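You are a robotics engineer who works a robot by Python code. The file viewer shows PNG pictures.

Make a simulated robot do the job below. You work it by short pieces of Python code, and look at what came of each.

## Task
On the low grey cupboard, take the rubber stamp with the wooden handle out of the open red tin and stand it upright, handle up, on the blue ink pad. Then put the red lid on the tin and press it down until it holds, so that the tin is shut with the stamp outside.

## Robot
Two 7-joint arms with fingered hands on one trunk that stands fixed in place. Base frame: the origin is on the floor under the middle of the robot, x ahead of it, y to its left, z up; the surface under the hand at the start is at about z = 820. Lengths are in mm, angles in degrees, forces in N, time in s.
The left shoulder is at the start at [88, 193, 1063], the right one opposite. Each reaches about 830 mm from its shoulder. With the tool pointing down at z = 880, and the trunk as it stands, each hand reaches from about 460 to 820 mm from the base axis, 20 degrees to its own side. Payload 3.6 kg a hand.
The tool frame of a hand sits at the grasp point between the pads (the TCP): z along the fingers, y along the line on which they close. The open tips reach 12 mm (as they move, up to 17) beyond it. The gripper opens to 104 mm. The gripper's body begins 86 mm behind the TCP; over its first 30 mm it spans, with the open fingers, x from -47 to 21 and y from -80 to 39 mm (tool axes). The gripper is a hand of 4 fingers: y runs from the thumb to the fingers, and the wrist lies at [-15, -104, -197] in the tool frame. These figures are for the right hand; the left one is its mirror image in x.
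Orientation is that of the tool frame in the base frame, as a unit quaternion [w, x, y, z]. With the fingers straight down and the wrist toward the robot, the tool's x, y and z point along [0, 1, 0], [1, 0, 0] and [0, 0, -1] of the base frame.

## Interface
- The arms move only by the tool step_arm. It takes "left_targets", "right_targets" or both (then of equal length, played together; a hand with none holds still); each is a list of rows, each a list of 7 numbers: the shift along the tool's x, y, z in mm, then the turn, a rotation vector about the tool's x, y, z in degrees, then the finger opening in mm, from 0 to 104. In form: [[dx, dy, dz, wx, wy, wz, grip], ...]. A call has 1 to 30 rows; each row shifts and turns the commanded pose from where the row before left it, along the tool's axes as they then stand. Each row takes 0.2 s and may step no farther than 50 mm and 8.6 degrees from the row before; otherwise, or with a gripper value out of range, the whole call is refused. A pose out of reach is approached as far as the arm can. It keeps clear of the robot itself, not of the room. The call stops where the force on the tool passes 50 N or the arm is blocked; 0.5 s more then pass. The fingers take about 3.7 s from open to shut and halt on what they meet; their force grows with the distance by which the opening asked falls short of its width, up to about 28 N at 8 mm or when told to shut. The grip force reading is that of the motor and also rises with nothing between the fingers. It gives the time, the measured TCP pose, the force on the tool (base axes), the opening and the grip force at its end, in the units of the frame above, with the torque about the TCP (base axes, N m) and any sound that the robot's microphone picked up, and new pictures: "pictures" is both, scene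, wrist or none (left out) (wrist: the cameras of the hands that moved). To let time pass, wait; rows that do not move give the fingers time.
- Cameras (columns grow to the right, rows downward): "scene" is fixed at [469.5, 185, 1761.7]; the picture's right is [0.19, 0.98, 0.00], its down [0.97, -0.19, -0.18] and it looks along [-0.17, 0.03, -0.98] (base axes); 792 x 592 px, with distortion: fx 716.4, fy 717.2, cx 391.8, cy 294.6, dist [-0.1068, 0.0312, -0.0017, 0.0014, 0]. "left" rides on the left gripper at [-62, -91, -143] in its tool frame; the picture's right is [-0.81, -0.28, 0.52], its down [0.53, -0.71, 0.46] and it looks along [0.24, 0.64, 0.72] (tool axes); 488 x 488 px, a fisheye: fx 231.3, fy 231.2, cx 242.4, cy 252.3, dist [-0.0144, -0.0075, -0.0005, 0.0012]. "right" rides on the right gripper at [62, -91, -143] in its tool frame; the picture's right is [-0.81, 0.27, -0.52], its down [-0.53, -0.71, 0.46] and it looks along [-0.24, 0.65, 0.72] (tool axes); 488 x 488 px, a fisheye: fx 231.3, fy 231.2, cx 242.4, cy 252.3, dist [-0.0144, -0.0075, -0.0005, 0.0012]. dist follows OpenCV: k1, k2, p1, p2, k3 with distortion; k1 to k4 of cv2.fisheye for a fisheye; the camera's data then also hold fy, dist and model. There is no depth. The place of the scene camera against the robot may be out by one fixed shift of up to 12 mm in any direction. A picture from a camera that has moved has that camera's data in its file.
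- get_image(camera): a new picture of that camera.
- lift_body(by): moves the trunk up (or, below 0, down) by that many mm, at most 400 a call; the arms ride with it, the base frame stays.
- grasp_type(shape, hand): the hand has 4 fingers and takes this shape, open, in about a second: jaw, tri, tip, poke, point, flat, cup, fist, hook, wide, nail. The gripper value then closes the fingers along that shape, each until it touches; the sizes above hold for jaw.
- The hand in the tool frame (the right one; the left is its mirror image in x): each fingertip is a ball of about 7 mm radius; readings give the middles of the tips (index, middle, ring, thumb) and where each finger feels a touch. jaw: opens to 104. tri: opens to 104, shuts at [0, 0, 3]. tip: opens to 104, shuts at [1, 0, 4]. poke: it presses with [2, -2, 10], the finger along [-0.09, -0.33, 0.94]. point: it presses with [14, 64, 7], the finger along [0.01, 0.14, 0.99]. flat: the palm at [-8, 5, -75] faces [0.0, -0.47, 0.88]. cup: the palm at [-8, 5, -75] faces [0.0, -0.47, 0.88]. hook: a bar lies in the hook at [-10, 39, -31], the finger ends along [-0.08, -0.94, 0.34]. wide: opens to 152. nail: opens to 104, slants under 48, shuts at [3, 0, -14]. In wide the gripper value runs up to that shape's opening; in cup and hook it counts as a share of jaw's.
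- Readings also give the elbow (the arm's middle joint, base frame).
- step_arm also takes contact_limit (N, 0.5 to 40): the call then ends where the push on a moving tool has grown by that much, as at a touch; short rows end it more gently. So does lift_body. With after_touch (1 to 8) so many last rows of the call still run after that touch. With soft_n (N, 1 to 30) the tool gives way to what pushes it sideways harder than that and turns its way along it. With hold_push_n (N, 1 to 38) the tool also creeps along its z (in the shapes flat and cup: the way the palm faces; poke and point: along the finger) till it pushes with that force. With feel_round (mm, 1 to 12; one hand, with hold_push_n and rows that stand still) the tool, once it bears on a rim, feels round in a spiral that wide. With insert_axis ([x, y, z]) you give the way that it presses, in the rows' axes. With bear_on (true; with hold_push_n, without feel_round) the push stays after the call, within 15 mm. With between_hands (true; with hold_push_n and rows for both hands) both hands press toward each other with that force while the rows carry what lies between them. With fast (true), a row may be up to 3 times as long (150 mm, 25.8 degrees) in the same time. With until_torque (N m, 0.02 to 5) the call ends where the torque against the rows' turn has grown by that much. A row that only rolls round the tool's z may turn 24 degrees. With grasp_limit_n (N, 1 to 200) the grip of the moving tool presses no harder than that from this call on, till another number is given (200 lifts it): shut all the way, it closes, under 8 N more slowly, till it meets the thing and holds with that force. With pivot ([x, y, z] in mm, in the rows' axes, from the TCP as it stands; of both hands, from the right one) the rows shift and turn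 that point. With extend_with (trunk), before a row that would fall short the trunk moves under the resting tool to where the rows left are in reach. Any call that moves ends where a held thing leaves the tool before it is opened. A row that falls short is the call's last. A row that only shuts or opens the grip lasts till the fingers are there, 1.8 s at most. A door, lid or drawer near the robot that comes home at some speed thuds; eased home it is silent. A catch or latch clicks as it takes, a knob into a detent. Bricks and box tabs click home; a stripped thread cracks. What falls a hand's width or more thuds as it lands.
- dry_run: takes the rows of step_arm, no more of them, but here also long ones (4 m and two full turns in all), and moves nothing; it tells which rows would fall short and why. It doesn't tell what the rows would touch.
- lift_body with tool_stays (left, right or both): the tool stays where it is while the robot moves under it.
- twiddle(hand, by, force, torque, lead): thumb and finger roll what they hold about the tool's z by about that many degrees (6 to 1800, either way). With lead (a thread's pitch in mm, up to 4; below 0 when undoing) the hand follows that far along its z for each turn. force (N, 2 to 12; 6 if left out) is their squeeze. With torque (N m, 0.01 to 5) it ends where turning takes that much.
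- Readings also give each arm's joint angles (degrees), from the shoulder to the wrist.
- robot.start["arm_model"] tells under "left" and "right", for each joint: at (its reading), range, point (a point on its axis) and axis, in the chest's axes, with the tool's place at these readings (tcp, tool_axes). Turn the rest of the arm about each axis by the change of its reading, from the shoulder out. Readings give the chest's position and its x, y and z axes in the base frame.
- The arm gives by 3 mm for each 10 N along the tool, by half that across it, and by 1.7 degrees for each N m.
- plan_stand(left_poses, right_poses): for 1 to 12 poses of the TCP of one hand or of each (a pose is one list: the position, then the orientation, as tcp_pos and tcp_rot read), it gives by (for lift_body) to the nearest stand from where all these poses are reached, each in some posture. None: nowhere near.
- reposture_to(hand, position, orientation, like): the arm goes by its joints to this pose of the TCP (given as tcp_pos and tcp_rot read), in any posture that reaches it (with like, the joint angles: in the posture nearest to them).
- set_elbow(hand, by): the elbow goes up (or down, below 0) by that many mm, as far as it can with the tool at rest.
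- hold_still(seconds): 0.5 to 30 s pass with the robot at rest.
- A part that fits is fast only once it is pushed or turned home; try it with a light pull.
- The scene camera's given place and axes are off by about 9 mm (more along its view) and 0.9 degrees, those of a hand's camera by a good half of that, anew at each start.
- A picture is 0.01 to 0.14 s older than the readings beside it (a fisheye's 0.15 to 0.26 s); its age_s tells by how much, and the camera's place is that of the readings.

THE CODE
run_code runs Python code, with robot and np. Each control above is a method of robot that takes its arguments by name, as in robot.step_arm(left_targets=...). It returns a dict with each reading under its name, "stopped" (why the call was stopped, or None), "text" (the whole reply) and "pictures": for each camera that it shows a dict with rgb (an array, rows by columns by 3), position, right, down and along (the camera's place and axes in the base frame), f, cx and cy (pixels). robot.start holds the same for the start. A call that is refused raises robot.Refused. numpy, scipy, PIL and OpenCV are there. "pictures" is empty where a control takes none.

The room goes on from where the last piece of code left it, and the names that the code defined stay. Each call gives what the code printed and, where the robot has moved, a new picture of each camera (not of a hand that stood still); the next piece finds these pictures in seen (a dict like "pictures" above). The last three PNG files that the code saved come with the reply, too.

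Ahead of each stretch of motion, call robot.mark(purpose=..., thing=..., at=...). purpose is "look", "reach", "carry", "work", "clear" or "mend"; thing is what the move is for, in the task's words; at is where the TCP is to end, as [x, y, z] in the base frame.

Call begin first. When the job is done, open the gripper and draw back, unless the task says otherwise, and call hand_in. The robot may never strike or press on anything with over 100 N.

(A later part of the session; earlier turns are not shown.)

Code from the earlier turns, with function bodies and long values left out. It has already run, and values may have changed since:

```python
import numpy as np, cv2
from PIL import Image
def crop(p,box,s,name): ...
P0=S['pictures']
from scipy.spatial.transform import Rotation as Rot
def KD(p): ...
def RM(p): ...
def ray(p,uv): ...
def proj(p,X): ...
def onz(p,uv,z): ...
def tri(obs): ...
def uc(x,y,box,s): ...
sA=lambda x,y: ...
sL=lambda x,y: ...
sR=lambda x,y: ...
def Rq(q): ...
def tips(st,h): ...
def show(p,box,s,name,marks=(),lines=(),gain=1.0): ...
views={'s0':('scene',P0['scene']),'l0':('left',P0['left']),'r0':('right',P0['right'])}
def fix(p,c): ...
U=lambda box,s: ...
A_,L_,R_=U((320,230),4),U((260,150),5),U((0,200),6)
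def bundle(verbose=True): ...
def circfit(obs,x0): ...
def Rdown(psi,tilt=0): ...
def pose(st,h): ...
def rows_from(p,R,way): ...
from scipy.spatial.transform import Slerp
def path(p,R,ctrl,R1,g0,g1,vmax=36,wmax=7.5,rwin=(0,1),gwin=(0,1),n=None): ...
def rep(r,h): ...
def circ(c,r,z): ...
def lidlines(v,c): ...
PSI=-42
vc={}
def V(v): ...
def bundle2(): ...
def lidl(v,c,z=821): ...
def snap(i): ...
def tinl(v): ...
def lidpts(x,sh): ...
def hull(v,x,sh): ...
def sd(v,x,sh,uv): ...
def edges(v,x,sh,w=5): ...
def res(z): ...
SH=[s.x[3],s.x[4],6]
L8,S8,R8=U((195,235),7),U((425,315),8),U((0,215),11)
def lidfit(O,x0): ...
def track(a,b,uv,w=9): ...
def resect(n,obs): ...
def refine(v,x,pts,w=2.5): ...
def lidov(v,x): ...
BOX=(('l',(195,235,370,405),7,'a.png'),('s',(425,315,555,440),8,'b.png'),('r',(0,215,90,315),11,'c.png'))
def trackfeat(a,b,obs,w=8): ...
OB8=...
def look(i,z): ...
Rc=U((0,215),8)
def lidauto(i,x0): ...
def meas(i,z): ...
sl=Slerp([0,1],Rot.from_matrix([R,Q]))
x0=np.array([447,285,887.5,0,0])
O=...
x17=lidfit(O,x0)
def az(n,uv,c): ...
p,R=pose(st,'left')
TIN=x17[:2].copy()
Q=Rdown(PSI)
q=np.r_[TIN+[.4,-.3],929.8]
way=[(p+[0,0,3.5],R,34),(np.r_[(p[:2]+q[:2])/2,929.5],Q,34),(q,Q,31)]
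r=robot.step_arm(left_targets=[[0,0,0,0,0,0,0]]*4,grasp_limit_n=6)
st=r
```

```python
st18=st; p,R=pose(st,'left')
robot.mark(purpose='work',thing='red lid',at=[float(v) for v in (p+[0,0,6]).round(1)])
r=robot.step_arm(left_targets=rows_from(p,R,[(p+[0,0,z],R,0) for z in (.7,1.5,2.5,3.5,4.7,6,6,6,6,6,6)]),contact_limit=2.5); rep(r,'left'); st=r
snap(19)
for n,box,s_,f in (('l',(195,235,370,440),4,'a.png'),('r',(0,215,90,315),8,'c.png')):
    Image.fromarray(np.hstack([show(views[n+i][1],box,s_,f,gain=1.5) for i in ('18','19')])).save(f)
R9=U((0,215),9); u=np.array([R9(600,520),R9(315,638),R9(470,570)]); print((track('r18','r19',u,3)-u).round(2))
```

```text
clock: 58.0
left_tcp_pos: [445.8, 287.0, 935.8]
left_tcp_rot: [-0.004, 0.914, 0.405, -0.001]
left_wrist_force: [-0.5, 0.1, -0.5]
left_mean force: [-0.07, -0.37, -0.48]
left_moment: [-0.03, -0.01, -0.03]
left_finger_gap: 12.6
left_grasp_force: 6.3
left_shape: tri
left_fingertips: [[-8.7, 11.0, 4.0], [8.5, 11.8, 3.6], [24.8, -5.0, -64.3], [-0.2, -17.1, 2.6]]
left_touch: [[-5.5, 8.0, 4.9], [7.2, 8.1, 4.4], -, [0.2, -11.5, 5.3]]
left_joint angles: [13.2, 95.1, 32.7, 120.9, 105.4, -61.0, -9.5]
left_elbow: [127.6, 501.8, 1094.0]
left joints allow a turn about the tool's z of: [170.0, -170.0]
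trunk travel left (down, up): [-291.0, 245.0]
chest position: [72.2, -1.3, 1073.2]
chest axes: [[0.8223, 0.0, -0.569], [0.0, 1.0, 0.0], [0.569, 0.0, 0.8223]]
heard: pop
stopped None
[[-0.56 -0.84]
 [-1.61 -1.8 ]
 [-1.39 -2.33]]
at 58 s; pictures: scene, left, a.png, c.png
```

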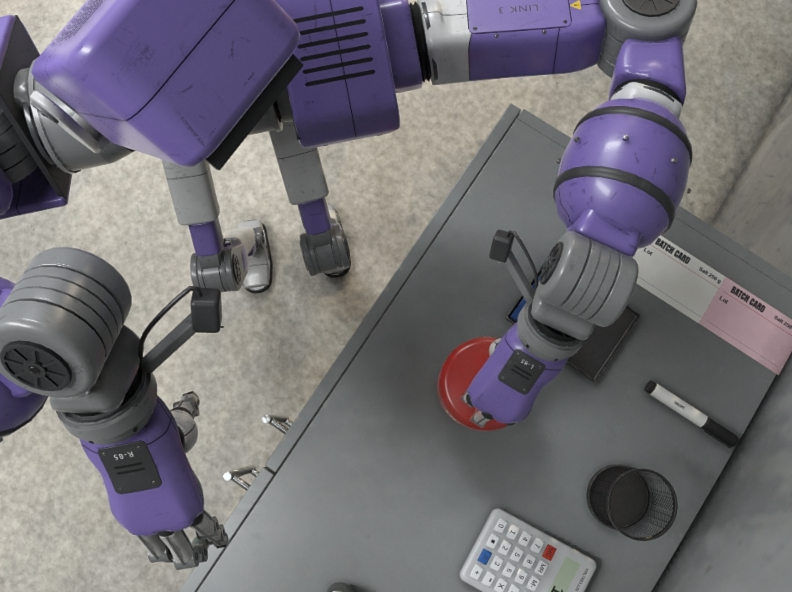

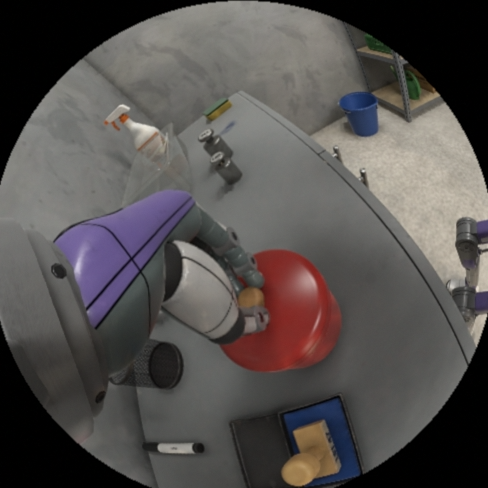

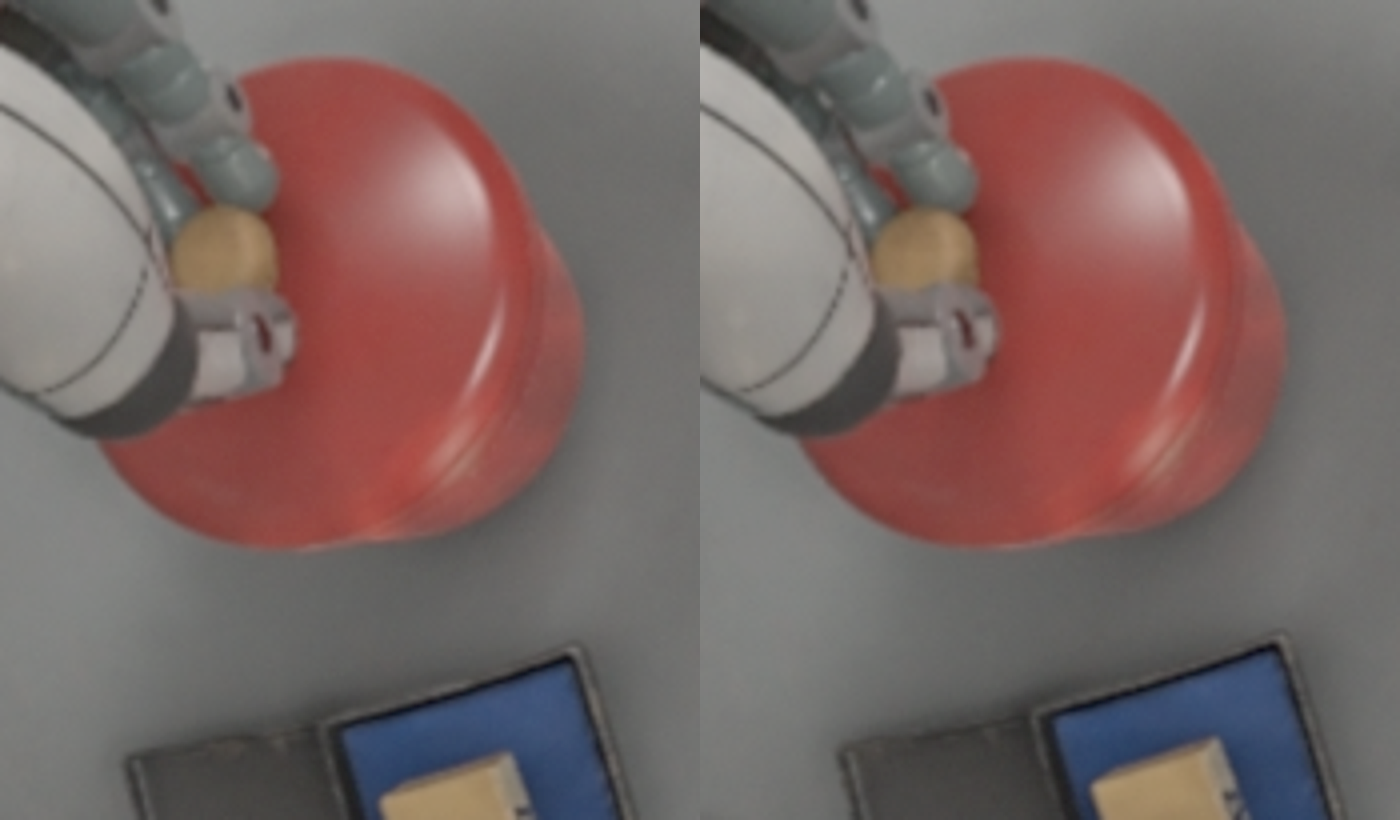

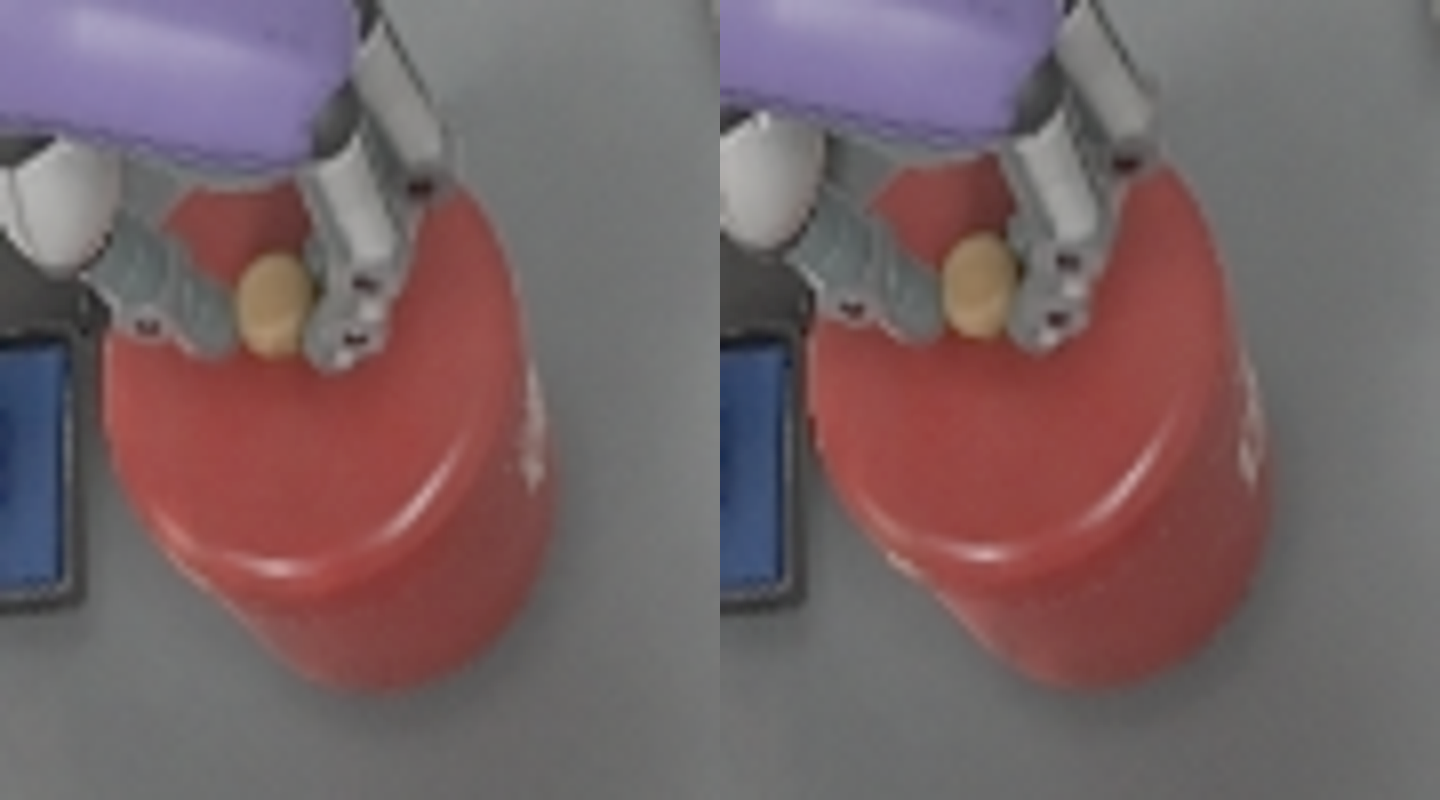

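```python
p,R=pose(st,'left')
robot.mark(purpose='work',thing='red lid',at=[float(v) for v in (p+[0,0,12]).round(1)])
r=robot.step_arm(left_targets=rows_from(p,R,[(p+[0,0,z],R,0) for z in (3,7,10.5,12)])); rep(r,'left'); st=r
def lidauto2(i,x0):
    O={}
    for n,angs in (('l',[-100,-88,-76,-64,-52,-40,88,100,112,124]),('s',[62,72,82,92,102,215,230,245,260]),('r',[-52,-42,-32,165,178])):
        v=V(n+str(i)); q,e=hull(v,x0,SH); c=(q.min(0)+q.max(0))/2; pts=[]
        for a in np.radians(angs):
            d=np.array([np.cos(a),np.sin(a)]); den=e[:,:2]@d; pts.append(c+d*(-(e[:,:2]@c+e[:,2])/den)[den>0].min())
        O[n+str(i)]=refine(v,x0,pts,3.5)
    return lidfit(O,x0),O
def meas(i,z):
    snap(i); vc['r%d'%i]=vc['r8']; vc['l%d'%i]=vc['l11']; resect('l%d'%i,trackfeat('l8','l%d'%i,OB8,5))
    x,O=lidauto2(i,np.r_[TIN,z,0,0]); x,O=lidauto2(i,x)
    for n,box,s_,f in BOX: v=V(n+str(i)); show(v,box,s_,f,O[n+str(i)],lines=lidov(v,x)+tinl(v)[1:],gain=1.3)
    return x
for i,z in ((18,888),(19,894.5)):
    vc['r%d'%i]=vc['r8']; vc['l%d'%i]=vc['l11']; resect('l%d'%i,trackfeat('l8','l%d'%i,OB8,5)); lidauto2(i,np.r_[TIN,z,0,0])
x20=meas(20,907)
```

```text
clock: 59.3
left_tcp_pos: [445.5, 286.4, 946.8]
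left_tcp_rot: [-0.004, 0.914, 0.405, -0.001]
left_wrist_force: [0.6, 0.7, -0.7]
left_moment: [0.03, -0.03, -0.03]
left_finger_gap: 10.8
left_grasp_force: 5.6
left_shape: tri
left_fingertips: [[-9.1, 10.9, 3.4], [8.5, 11.8, 3.6], [24.6, -4.9, -63.8], [0.5, -17.7, 4.1]]
left_touch: [[-4.7, 7.4, 4.6], [6.2, 7.9, 5.2], -, [0.7, -12.5, 5.1]]
left_joint angles: [14.1, 96.0, 33.5, 120.5, 106.8, -62.0, -9.2]
left_elbow: [128.6, 503.7, 1093.9]
left joints allow a turn about the tool's z of: [170.0, -170.0]
trunk travel left (down, up): [-291.0, 245.0]
chest position: [72.2, -1.2, 1073.2]
chest axes: [[0.8223, 0.0, -0.569], [0.0, 1.0, -0.0001], [0.569, 0.0, 0.8223]]
stopped None
l18 [ 0.39 -0.46  0.56  0.01  0.06  0.07] 0.29
lid [447.5 286.2 888.2  -1.3  -1.1] rms 0.25 sd [0.325 0.2   0.665 1.55  2.08 ]
l19 [-0.18 -0.    1.45 -0.11 -0.1   0.08] 0.25
lid [446.5 288.3 894.7  -1.3   2. ] rms 0.2 sd [0.355 0.185 0.68  1.525 2.345]
l20 [ 0.07 -0.48  0.47 -0.   -0.06  0.06] 0.19
lid [447.6 288.  905.4  -2.   -1.2] rms 0.25 sd [0.345 0.205 0.665 1.555 2.185]
lid [447.6 288.  905.5  -2.1  -1.3] rms 0.23 sd [0.335 0.205 0.65  1.58  2.2  ]
at 59 s; pictures: scene, left, a.png, b.png, c.png
```

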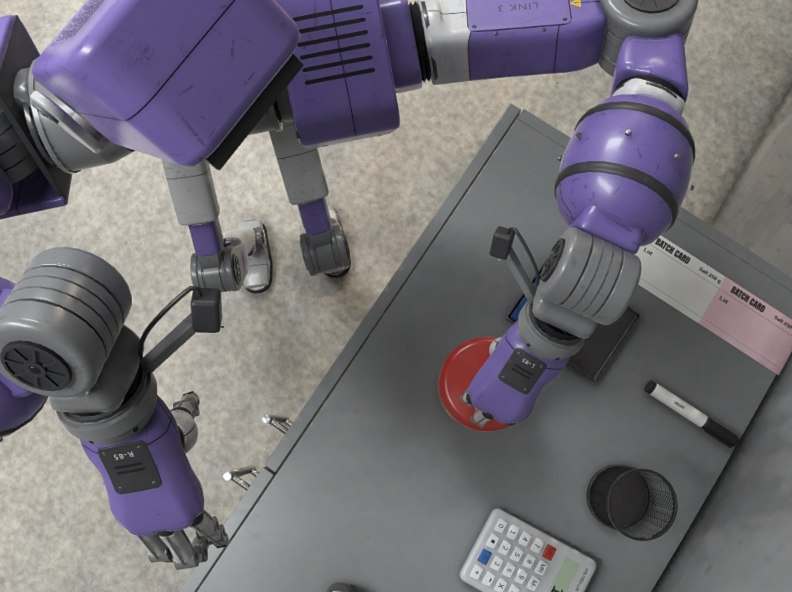

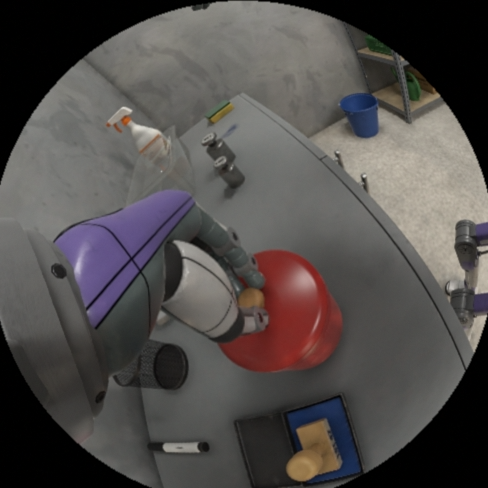

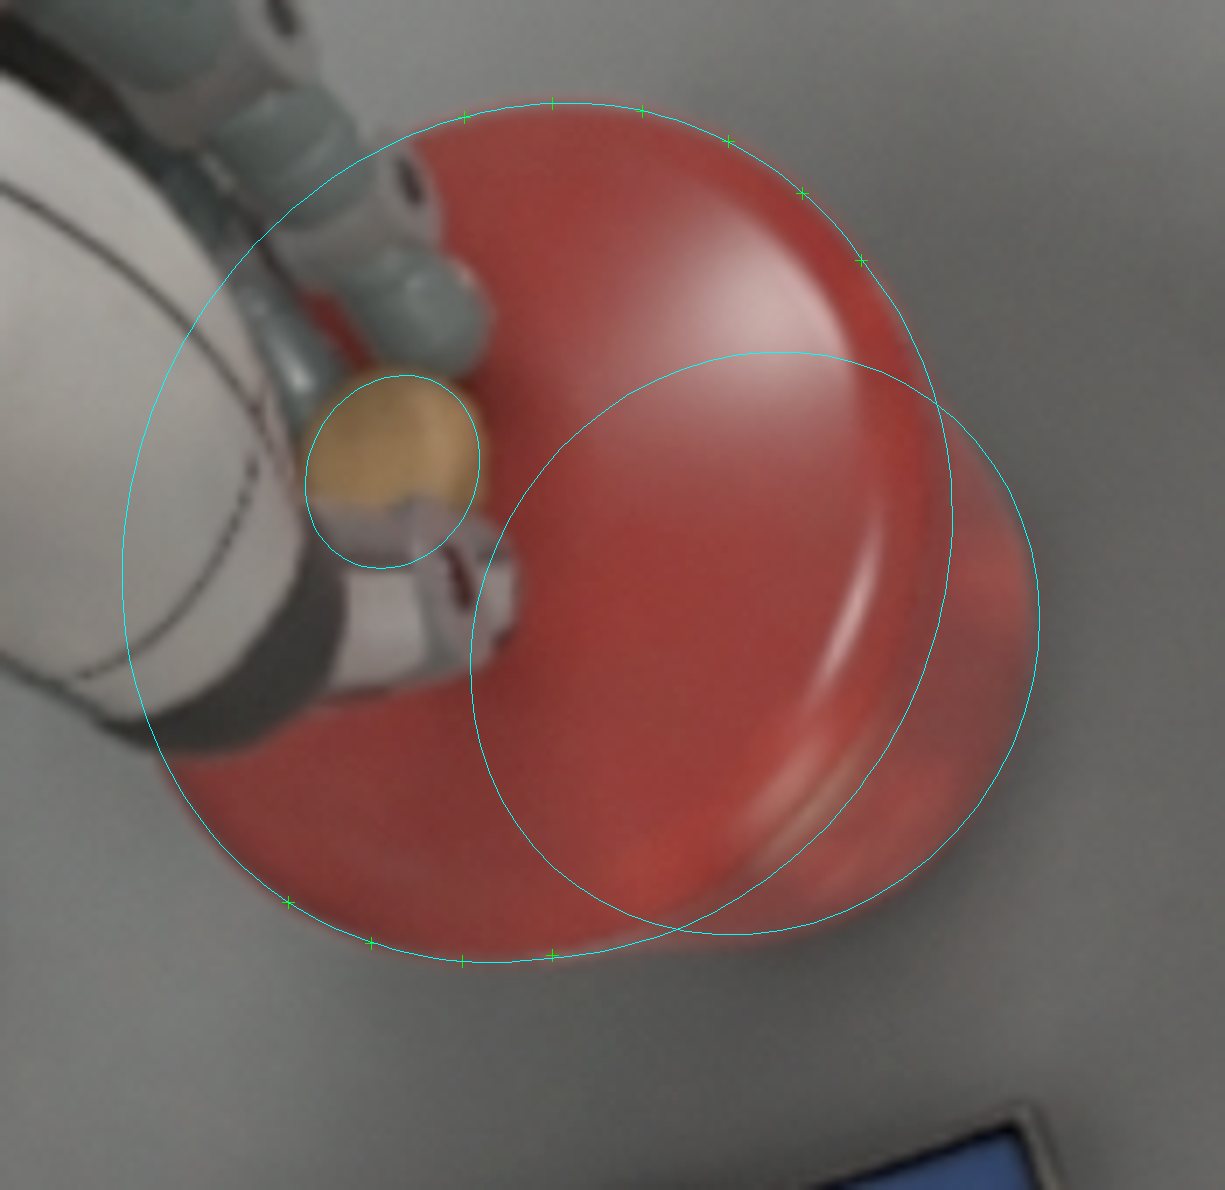

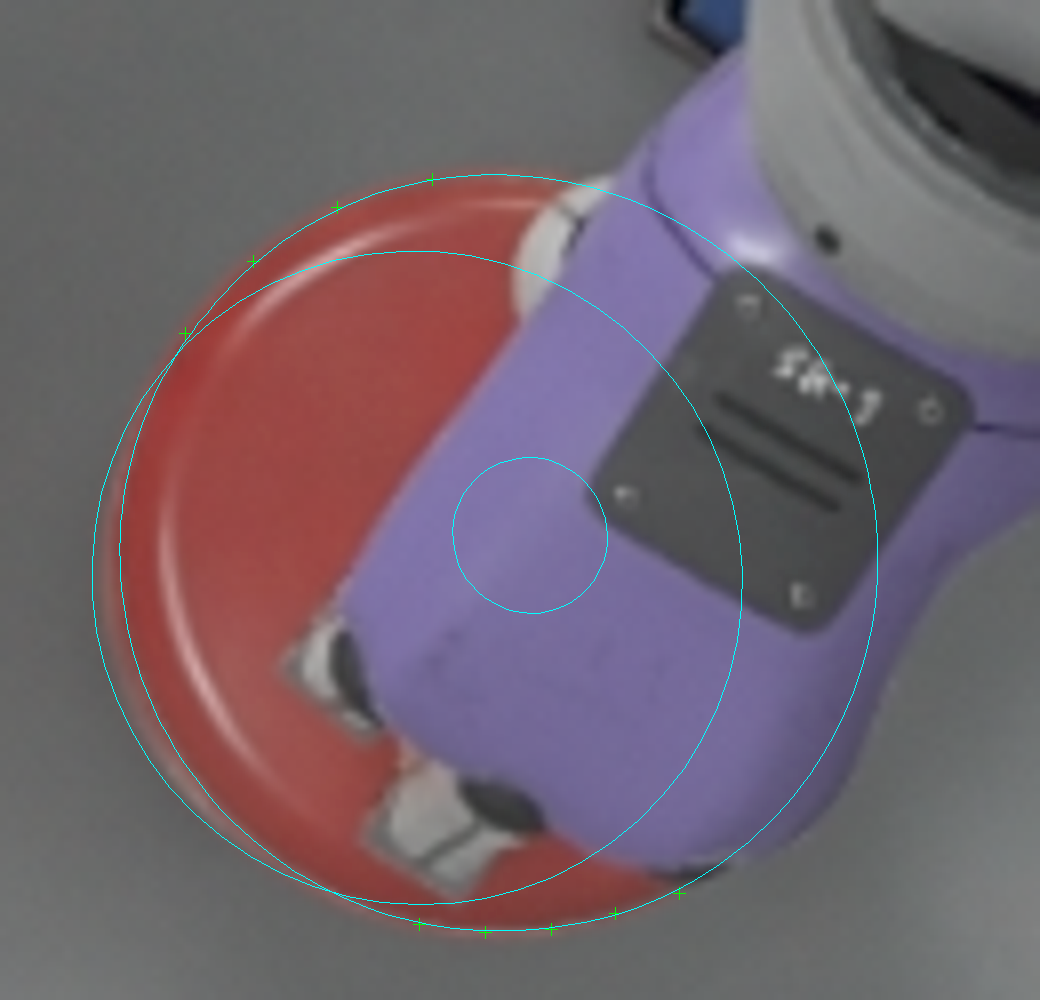

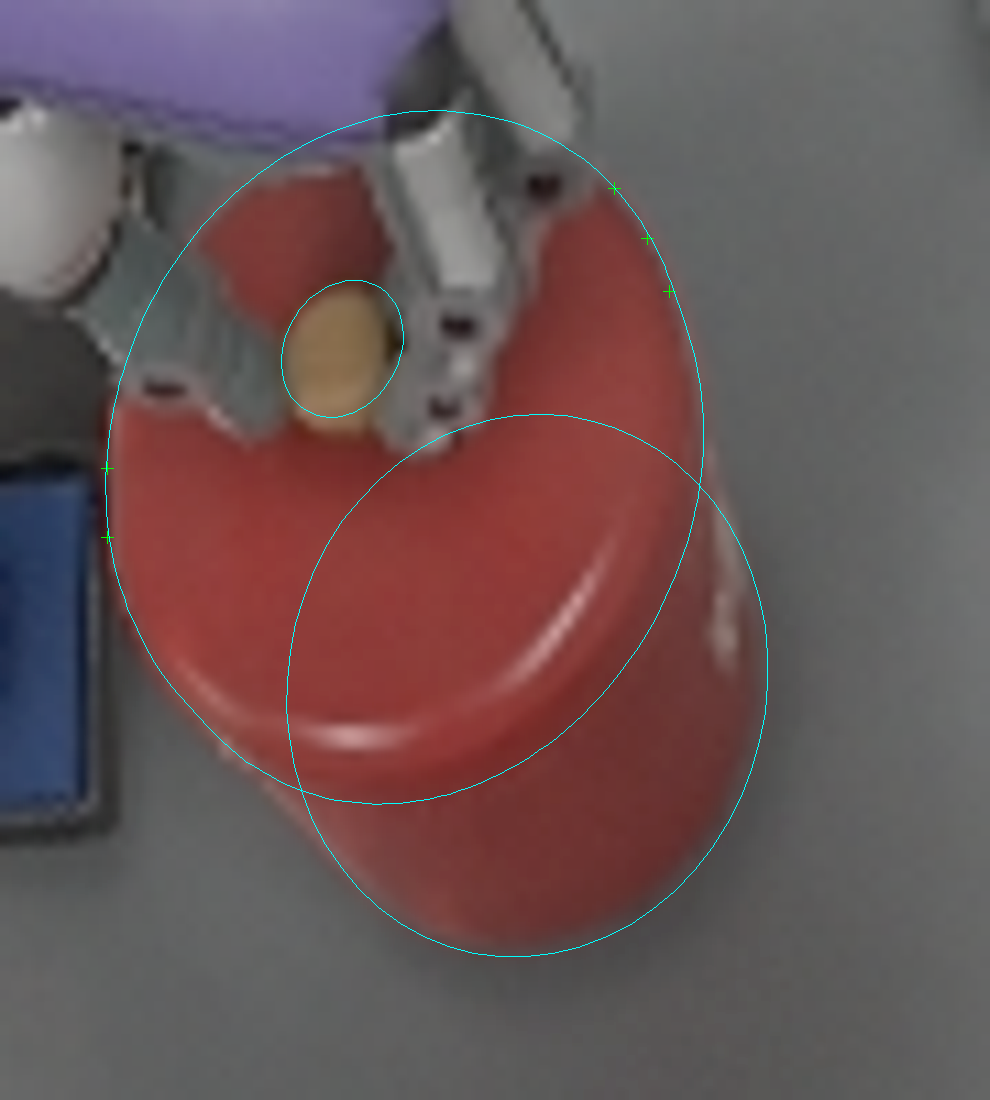

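```python
p,R=pose(st,'left'); d=np.array([-.5,0,0]); TIN=np.array([447,288.])
robot.mark(purpose='work',thing='red lid',at=[445,286.4,922])
r=robot.step_arm(left_targets=rows_from(p,R,[(p+d-[0,0,z],R,0) for z in (2,4.5,7,9.5,12,14,15.8,17)]),contact_limit=3); rep(r,'left'); st=r
if r['left_tcp_pos'][2]<932:
    r=robot.step_arm(left_targets=[[0,0,0,0,0,0,34]]); rep(r,'left')
    r=robot.step_arm(left_targets=[[0,0,2,0,0,0,34]]*2+[[0,0,1.5,0,0,0,34]]*14,contact_limit=25,grasp_limit_n=200); rep(r,'left'); st=r
x21=meas(21,888)
```

```text
clock: 61.3
left_tcp_pos: [445.8, 286.7, 931.9]
left_tcp_rot: [-0.004, 0.914, 0.405, -0.001]
left_wrist_force: [1.2, 0.6, 0.8]
left_moment: [-0.02, 0.0, -0.03]
left_finger_gap: 13.4
left_grasp_force: 4.1
left_shape: tri
left_fingertips: [[-9.1, 10.9, 3.4], [8.5, 11.8, 3.6], [24.6, -4.9, -63.8], [-0.1, -16.7, 3.0]]
left_touch: [[-4.8, 8.0, 5.2], [5.9, 7.9, 4.9], -, [0.4, -12.4, 4.9]]
left_joint angles: [13.1, 94.8, 32.2, 121.5, 104.6, -60.4, -9.1]
left_elbow: [125.3, 501.3, 1089.1]
left joints allow a turn about the tool's z of: [170.0, -170.0]
trunk travel left (down, up): [-291.0, 245.0]
chest position: [72.2, -1.3, 1073.2]
chest axes: [[0.8223, 0.0, -0.5691], [0.0, 1.0, 0.0], [0.5691, 0.0, 0.8223]]
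stopped None
clock: 62.7
left_tcp_pos: [445.8, 286.8, 931.9]
left_tcp_rot: [-0.004, 0.914, 0.405, -0.001]
left_wrist_force: [0.6, 0.6, 0.2]
left_mean force: [0.03, 0.07, -0.24]
left_moment: [0.01, -0.01, -0.01]
left_finger_gap: 32.6
left_grasp_force: 0.1
left_shape: tri
left_fingertips: [[-9.5, 23.7, 3.6], [7.8, 23.5, 3.8], [25.1, -7.0, -55.8], [0.5, -24.9, 3.0]]
left_joint angles: [13.0, 94.8, 32.2, 121.5, 104.7, -60.4, -9.1]
left_elbow: [125.3, 501.3, 1089.1]
left joints allow a turn about the tool's z of: [170.0, -170.0]
trunk travel left (down, up): [-291.0, 245.0]
chest position: [72.1, -1.3, 1073.2]
chest axes: [[0.8223, 0.0, -0.569], [0.0, 1.0, 0.0], [0.569, 0.0, 0.8223]]
stopped None
clock: 65.9
left_tcp_pos: [446.8, 285.5, 922.8]
left_tcp_rot: [-0.003, 0.912, 0.411, 0.0]
left_wrist_force: [0.8, -0.6, 4.3]
left_moment: [-0.06, -0.05, 0.04]
left_finger_gap: 25.9
left_grasp_force: 4.5
left_shape: tri
left_fingertips: [[-9.8, 19.8, 2.5], [9.0, 17.6, 3.4], [24.8, -5.3, -63.7], [-0.2, -17.3, 2.1]]
left_touch: [[-10.1, 19.5, 11.6], -, -, [-0.2, -10.2, 0.5]]
left_joint angles: [12.5, 94.7, 31.2, 121.7, 103.4, -59.0, -8.5]
left_elbow: [122.9, 505.7, 1088.7]
left joints allow a turn about the tool's z of: [170.0, -170.0]
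trunk travel left (down, up): [-291.0, 245.0]
chest position: [71.9, -1.5, 1073.1]
chest axes: [[0.8225, 0.0001, -0.5688], [0.0, 1.0, 0.0002], [0.5688, -0.0002, 0.8225]]
heard: snap
stopped in row 13 (left hand): the force on the tool changed by as much as was asked; the commanded pose now lies on the row's line, as far along as the tool got
stopped stopped in row 13 (left hand): the force on the tool changed by as much as was asked; the commanded pose now lies on the row's line, as far along as the tool got
l21 [-0.12 -0.46  1.4   0.01 -0.06  0.04] 0.27
lid [ 4.489e+02  2.861e+02  8.871e+02 -1.800e+00 -1.000e-01] rms 0.3 sd [0.38  0.19  0.66  1.685 2.405]
lid [449.1 286.  887.2  -1.1  -0. ] rms 0.37 sd [0.425 0.21  0.73  1.805 2.555]
at 66 s; pictures: scene, left, a.png, b.png, c.png
```

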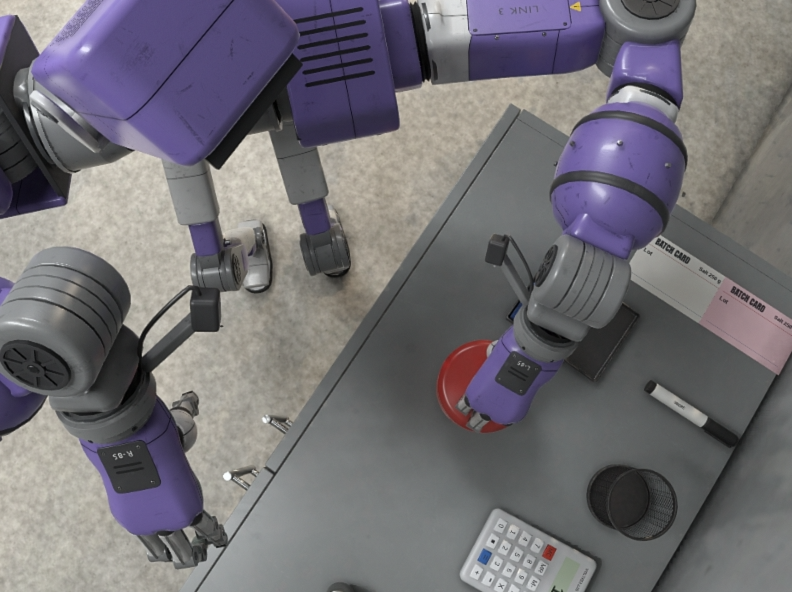

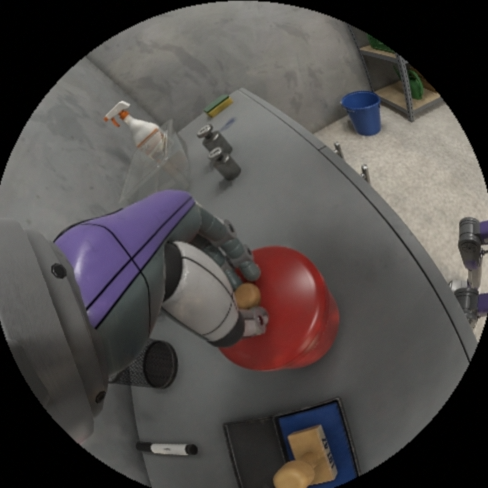

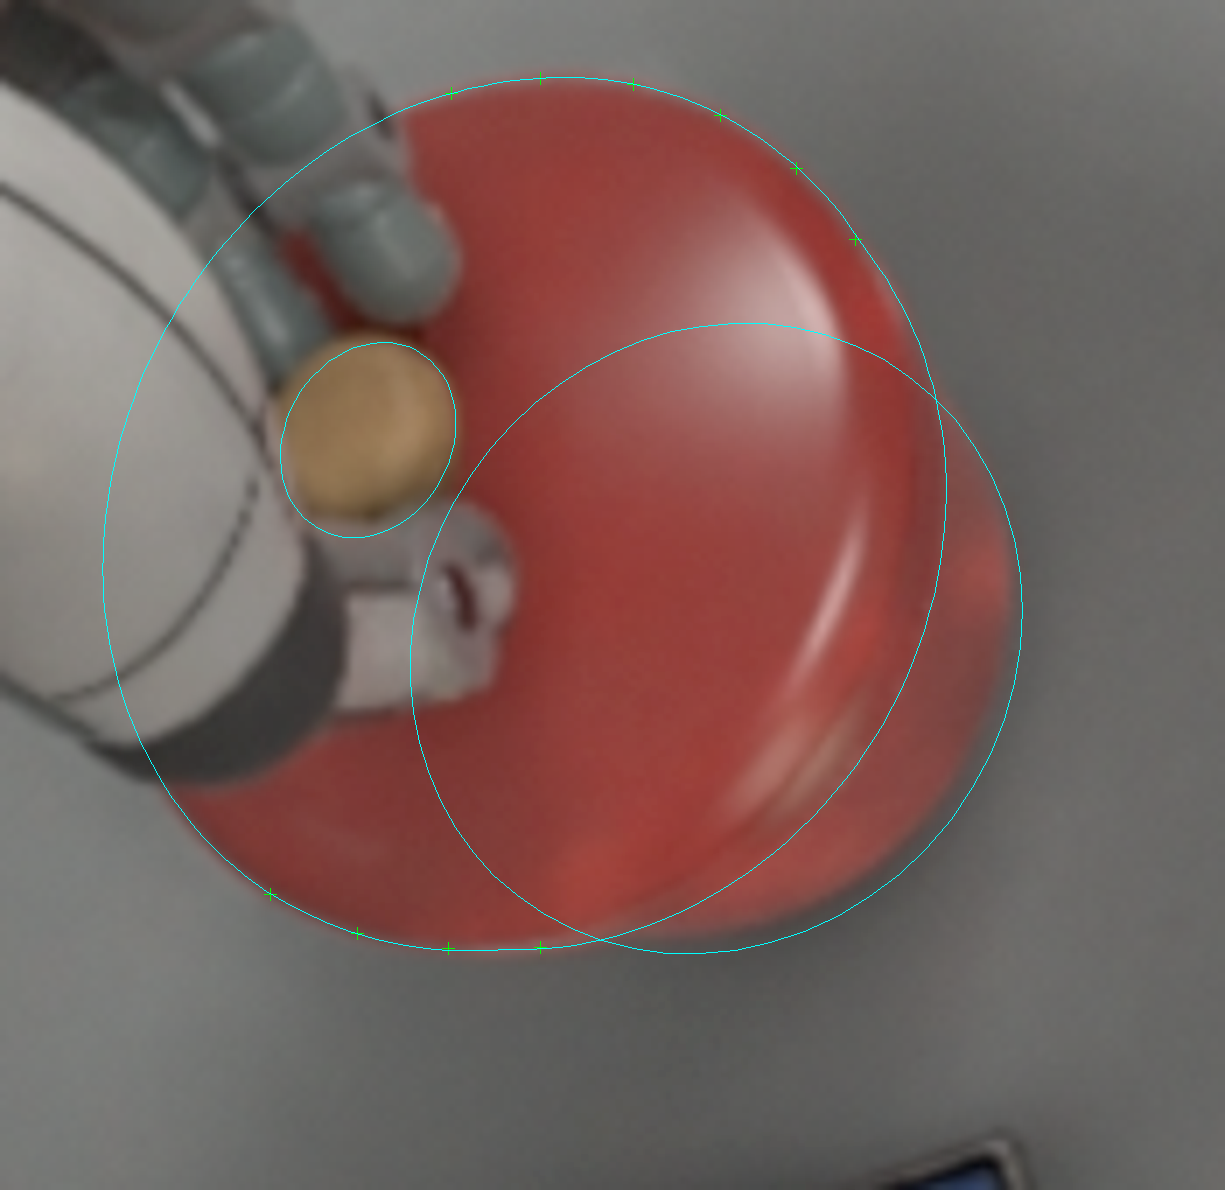

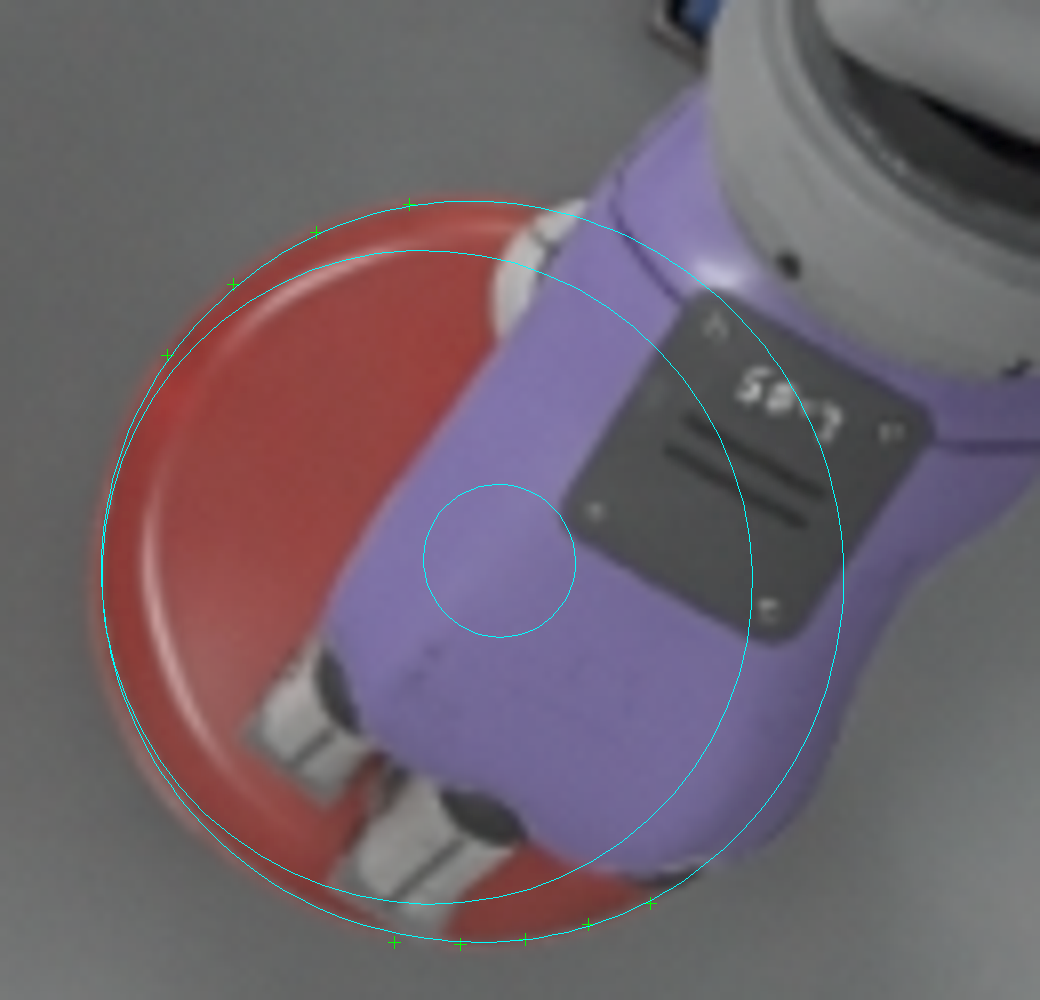

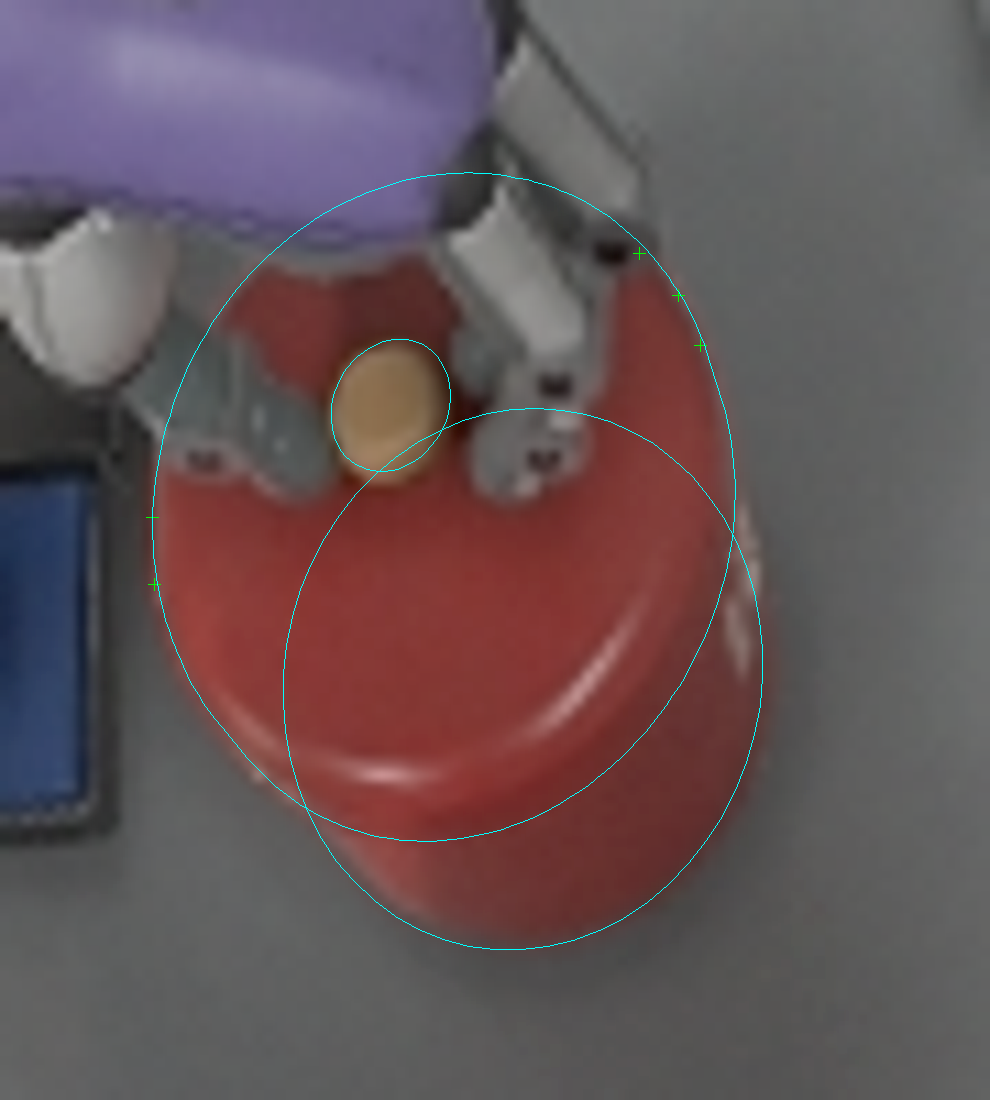

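```python
robot.mark(purpose='clear',thing='red lid',at=[405,355,1050])
r=robot.step_arm(left_targets=[[0,0,-z,0,0,0,46] for z in (.4,1,1,.8,.8)]); rep(r,'left'); st=r
if 'heard' not in r['text'] and 'left_touch' not in r['text'] and r['left_finger_gap']>38:
    p,R=pose(st,'left')
    rows=path(p,R,[p+[0,0,45],p+[0,0,85],[405,355,1050]],Rdown(-30),46,60,vmax=28,rwin=(.3,1))
    t=robot.dry_run(left_targets=rows)['text']; print(t)
    if t.startswith('every'):
        r=robot.step_arm(left_targets=rows); rep(r,'left'); st=r
```

```text
clock: 68.3
left_tcp_pos: [445.1, 285.1, 925.4]
left_tcp_rot: [-0.01, 0.914, 0.406, -0.001]
left_wrist_force: [0.2, 0.0, -0.3]
left_moment: [-0.01, -0.03, 0.01]
left_finger_gap: 46.3
left_grasp_force: 0.0
left_shape: tri
left_fingertips: [[-8.6, 31.1, 4.4], [8.5, 30.5, 3.8], [25.0, -7.6, -54.3], [0.0, -31.5, 3.3]]
left_joint angles: [12.9, 95.0, 31.4, 121.7, 103.9, -59.8, -8.8]
left_elbow: [128.3, 501.2, 1090.6]
left joints allow a turn about the tool's z of: [170.0, -170.0]
trunk travel left (down, up): [-291.0, 245.0]
chest position: [72.1, -1.3, 1073.2]
chest axes: [[0.8223, 0.0, -0.569], [0.0, 1.0, 0.0], [0.569, 0.0, 0.8223]]
stopped None
every row is in reach
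left fingertips at the last pose, as now bent (base frame): [[427.0, 333.0, 1047.0], [435.0, 349.0, 1046.0], [411.0, 382.0, 1105.0], [378.0, 372.0, 1047.0]]
clock: 70.4
left_tcp_pos: [405.3, 355.0, 1048.4]
left_tcp_rot: [0.003, 0.865, 0.502, -0.003]
left_wrist_force: [0.1, -0.9, 0.1]
left_moment: [-0.01, -0.02, 0.0]
left_finger_gap: 59.2
left_grasp_force: 0.0
left_shape: tri
left_fingertips: [[-9.0, 36.3, 3.7], [9.1, 36.9, 3.9], [25.0, -7.6, -54.3], [0.6, -37.9, 3.2]]
left_joint angles: [31.6, 87.4, 42.6, 114.2, 107.1, -89.6, -0.9]
left_elbow: [109.2, 505.6, 1069.4]
left joints allow a turn about the tool's z of: [150.0, -180.0]
trunk travel left (down, up): [-291.0, 245.0]
chest position: [72.1, -1.3, 1073.2]
chest axes: [[0.8223, 0.0, -0.569], [0.0, 1.0, 0.0], [0.569, 0.0, 0.8223]]
stopped None
at 70 s; pictures: scene, left
```

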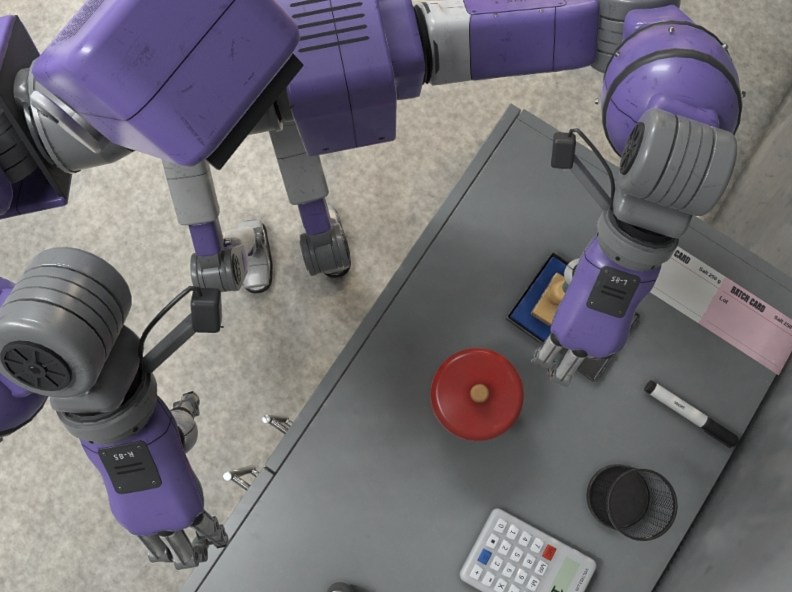

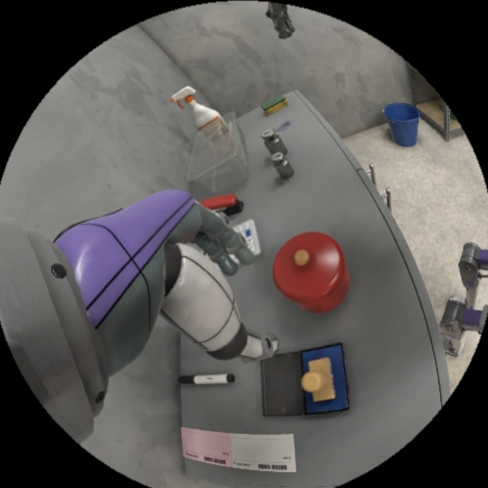

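```python
snap(22); vc['r22']=vc['r8']
k=tri([(V('s22'),np.array([479.5,393.])),(V('l22'),np.array([301.5,256.]))])[0]; print('knob',k)
x0=np.r_[k[:2],887.5,0,0]
for it in range(2):
    E={n:edges(V(n),x0,SH,4) for n in ('s22','l22','r22')}; x0=lidfit(E,x0)
print('tin moved',np.linalg.norm(x0[:2]-[435.2,292.2]).round(1))
show(V('l22'),(250,220,370,430),5,'a.png',gain=1.3)
Image.fromarray(np.hstack([show(views[n][1],(0,215,90,315),8,'c.png',gain=1.5) for n in ('r0','r22')])).save('c.png')
Image.fromarray(((P0['scene']['rgb'].astype(int)+views['s22'][1]['rgb'])//2).astype(np.uint8)).save('b.png')
```

```text
knob [456.3 275.4 925.7]
lid [456.3 275.6 887.2  -0.9   2.7] rms 0.29 sd [0.13  0.115 0.425 0.72  0.835]
lid [456.3 275.6 887.   -1.    2.2] rms 0.3 sd [0.13  0.12  0.42  0.73  0.835]
tin moved 26.8
at 70 s; pictures: a.png, c.png, b.png
```

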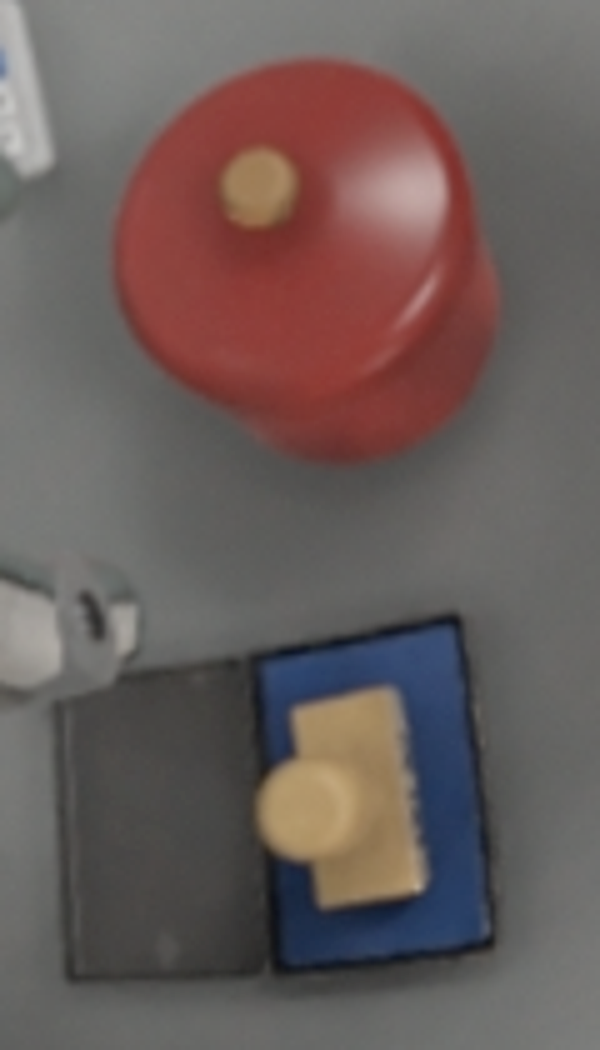

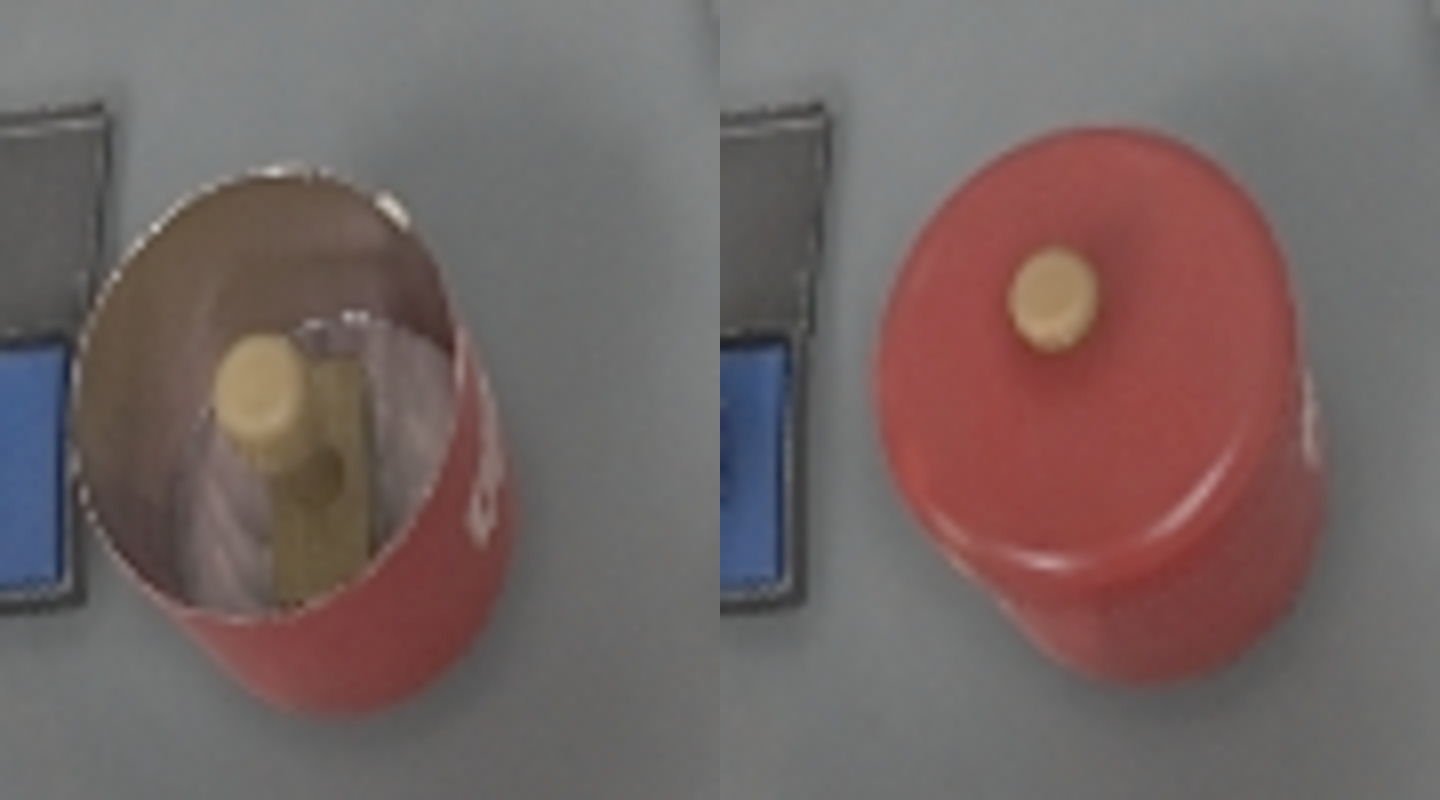

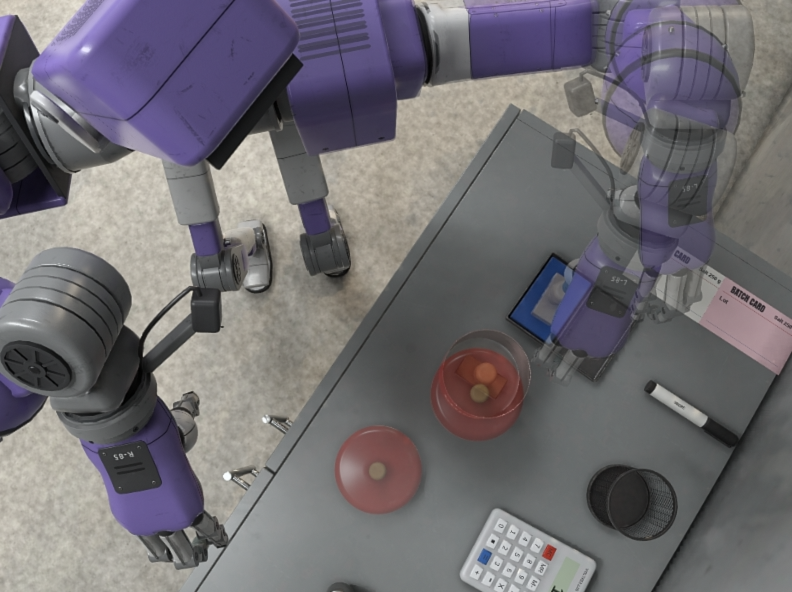

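```python
print(az('r0',Rc(480,545),np.array([435.2,292.2])),az('r22',Rc(593,468),x0[:2]))
g=robot.get_image(camera='scene'); print(g.keys()); print(repr(g['text']))
```

```text
(np.float64(-75.1), np.float64(852.6)) (np.float64(-61.0), np.float64(850.9))
dict_keys(['stopped', 'text', 'taken', 'pictures'])
'taken'
at 70 s; pictures: none, as the robot has not moved
```

Request:
hand_in()

```text
Handed in.
```

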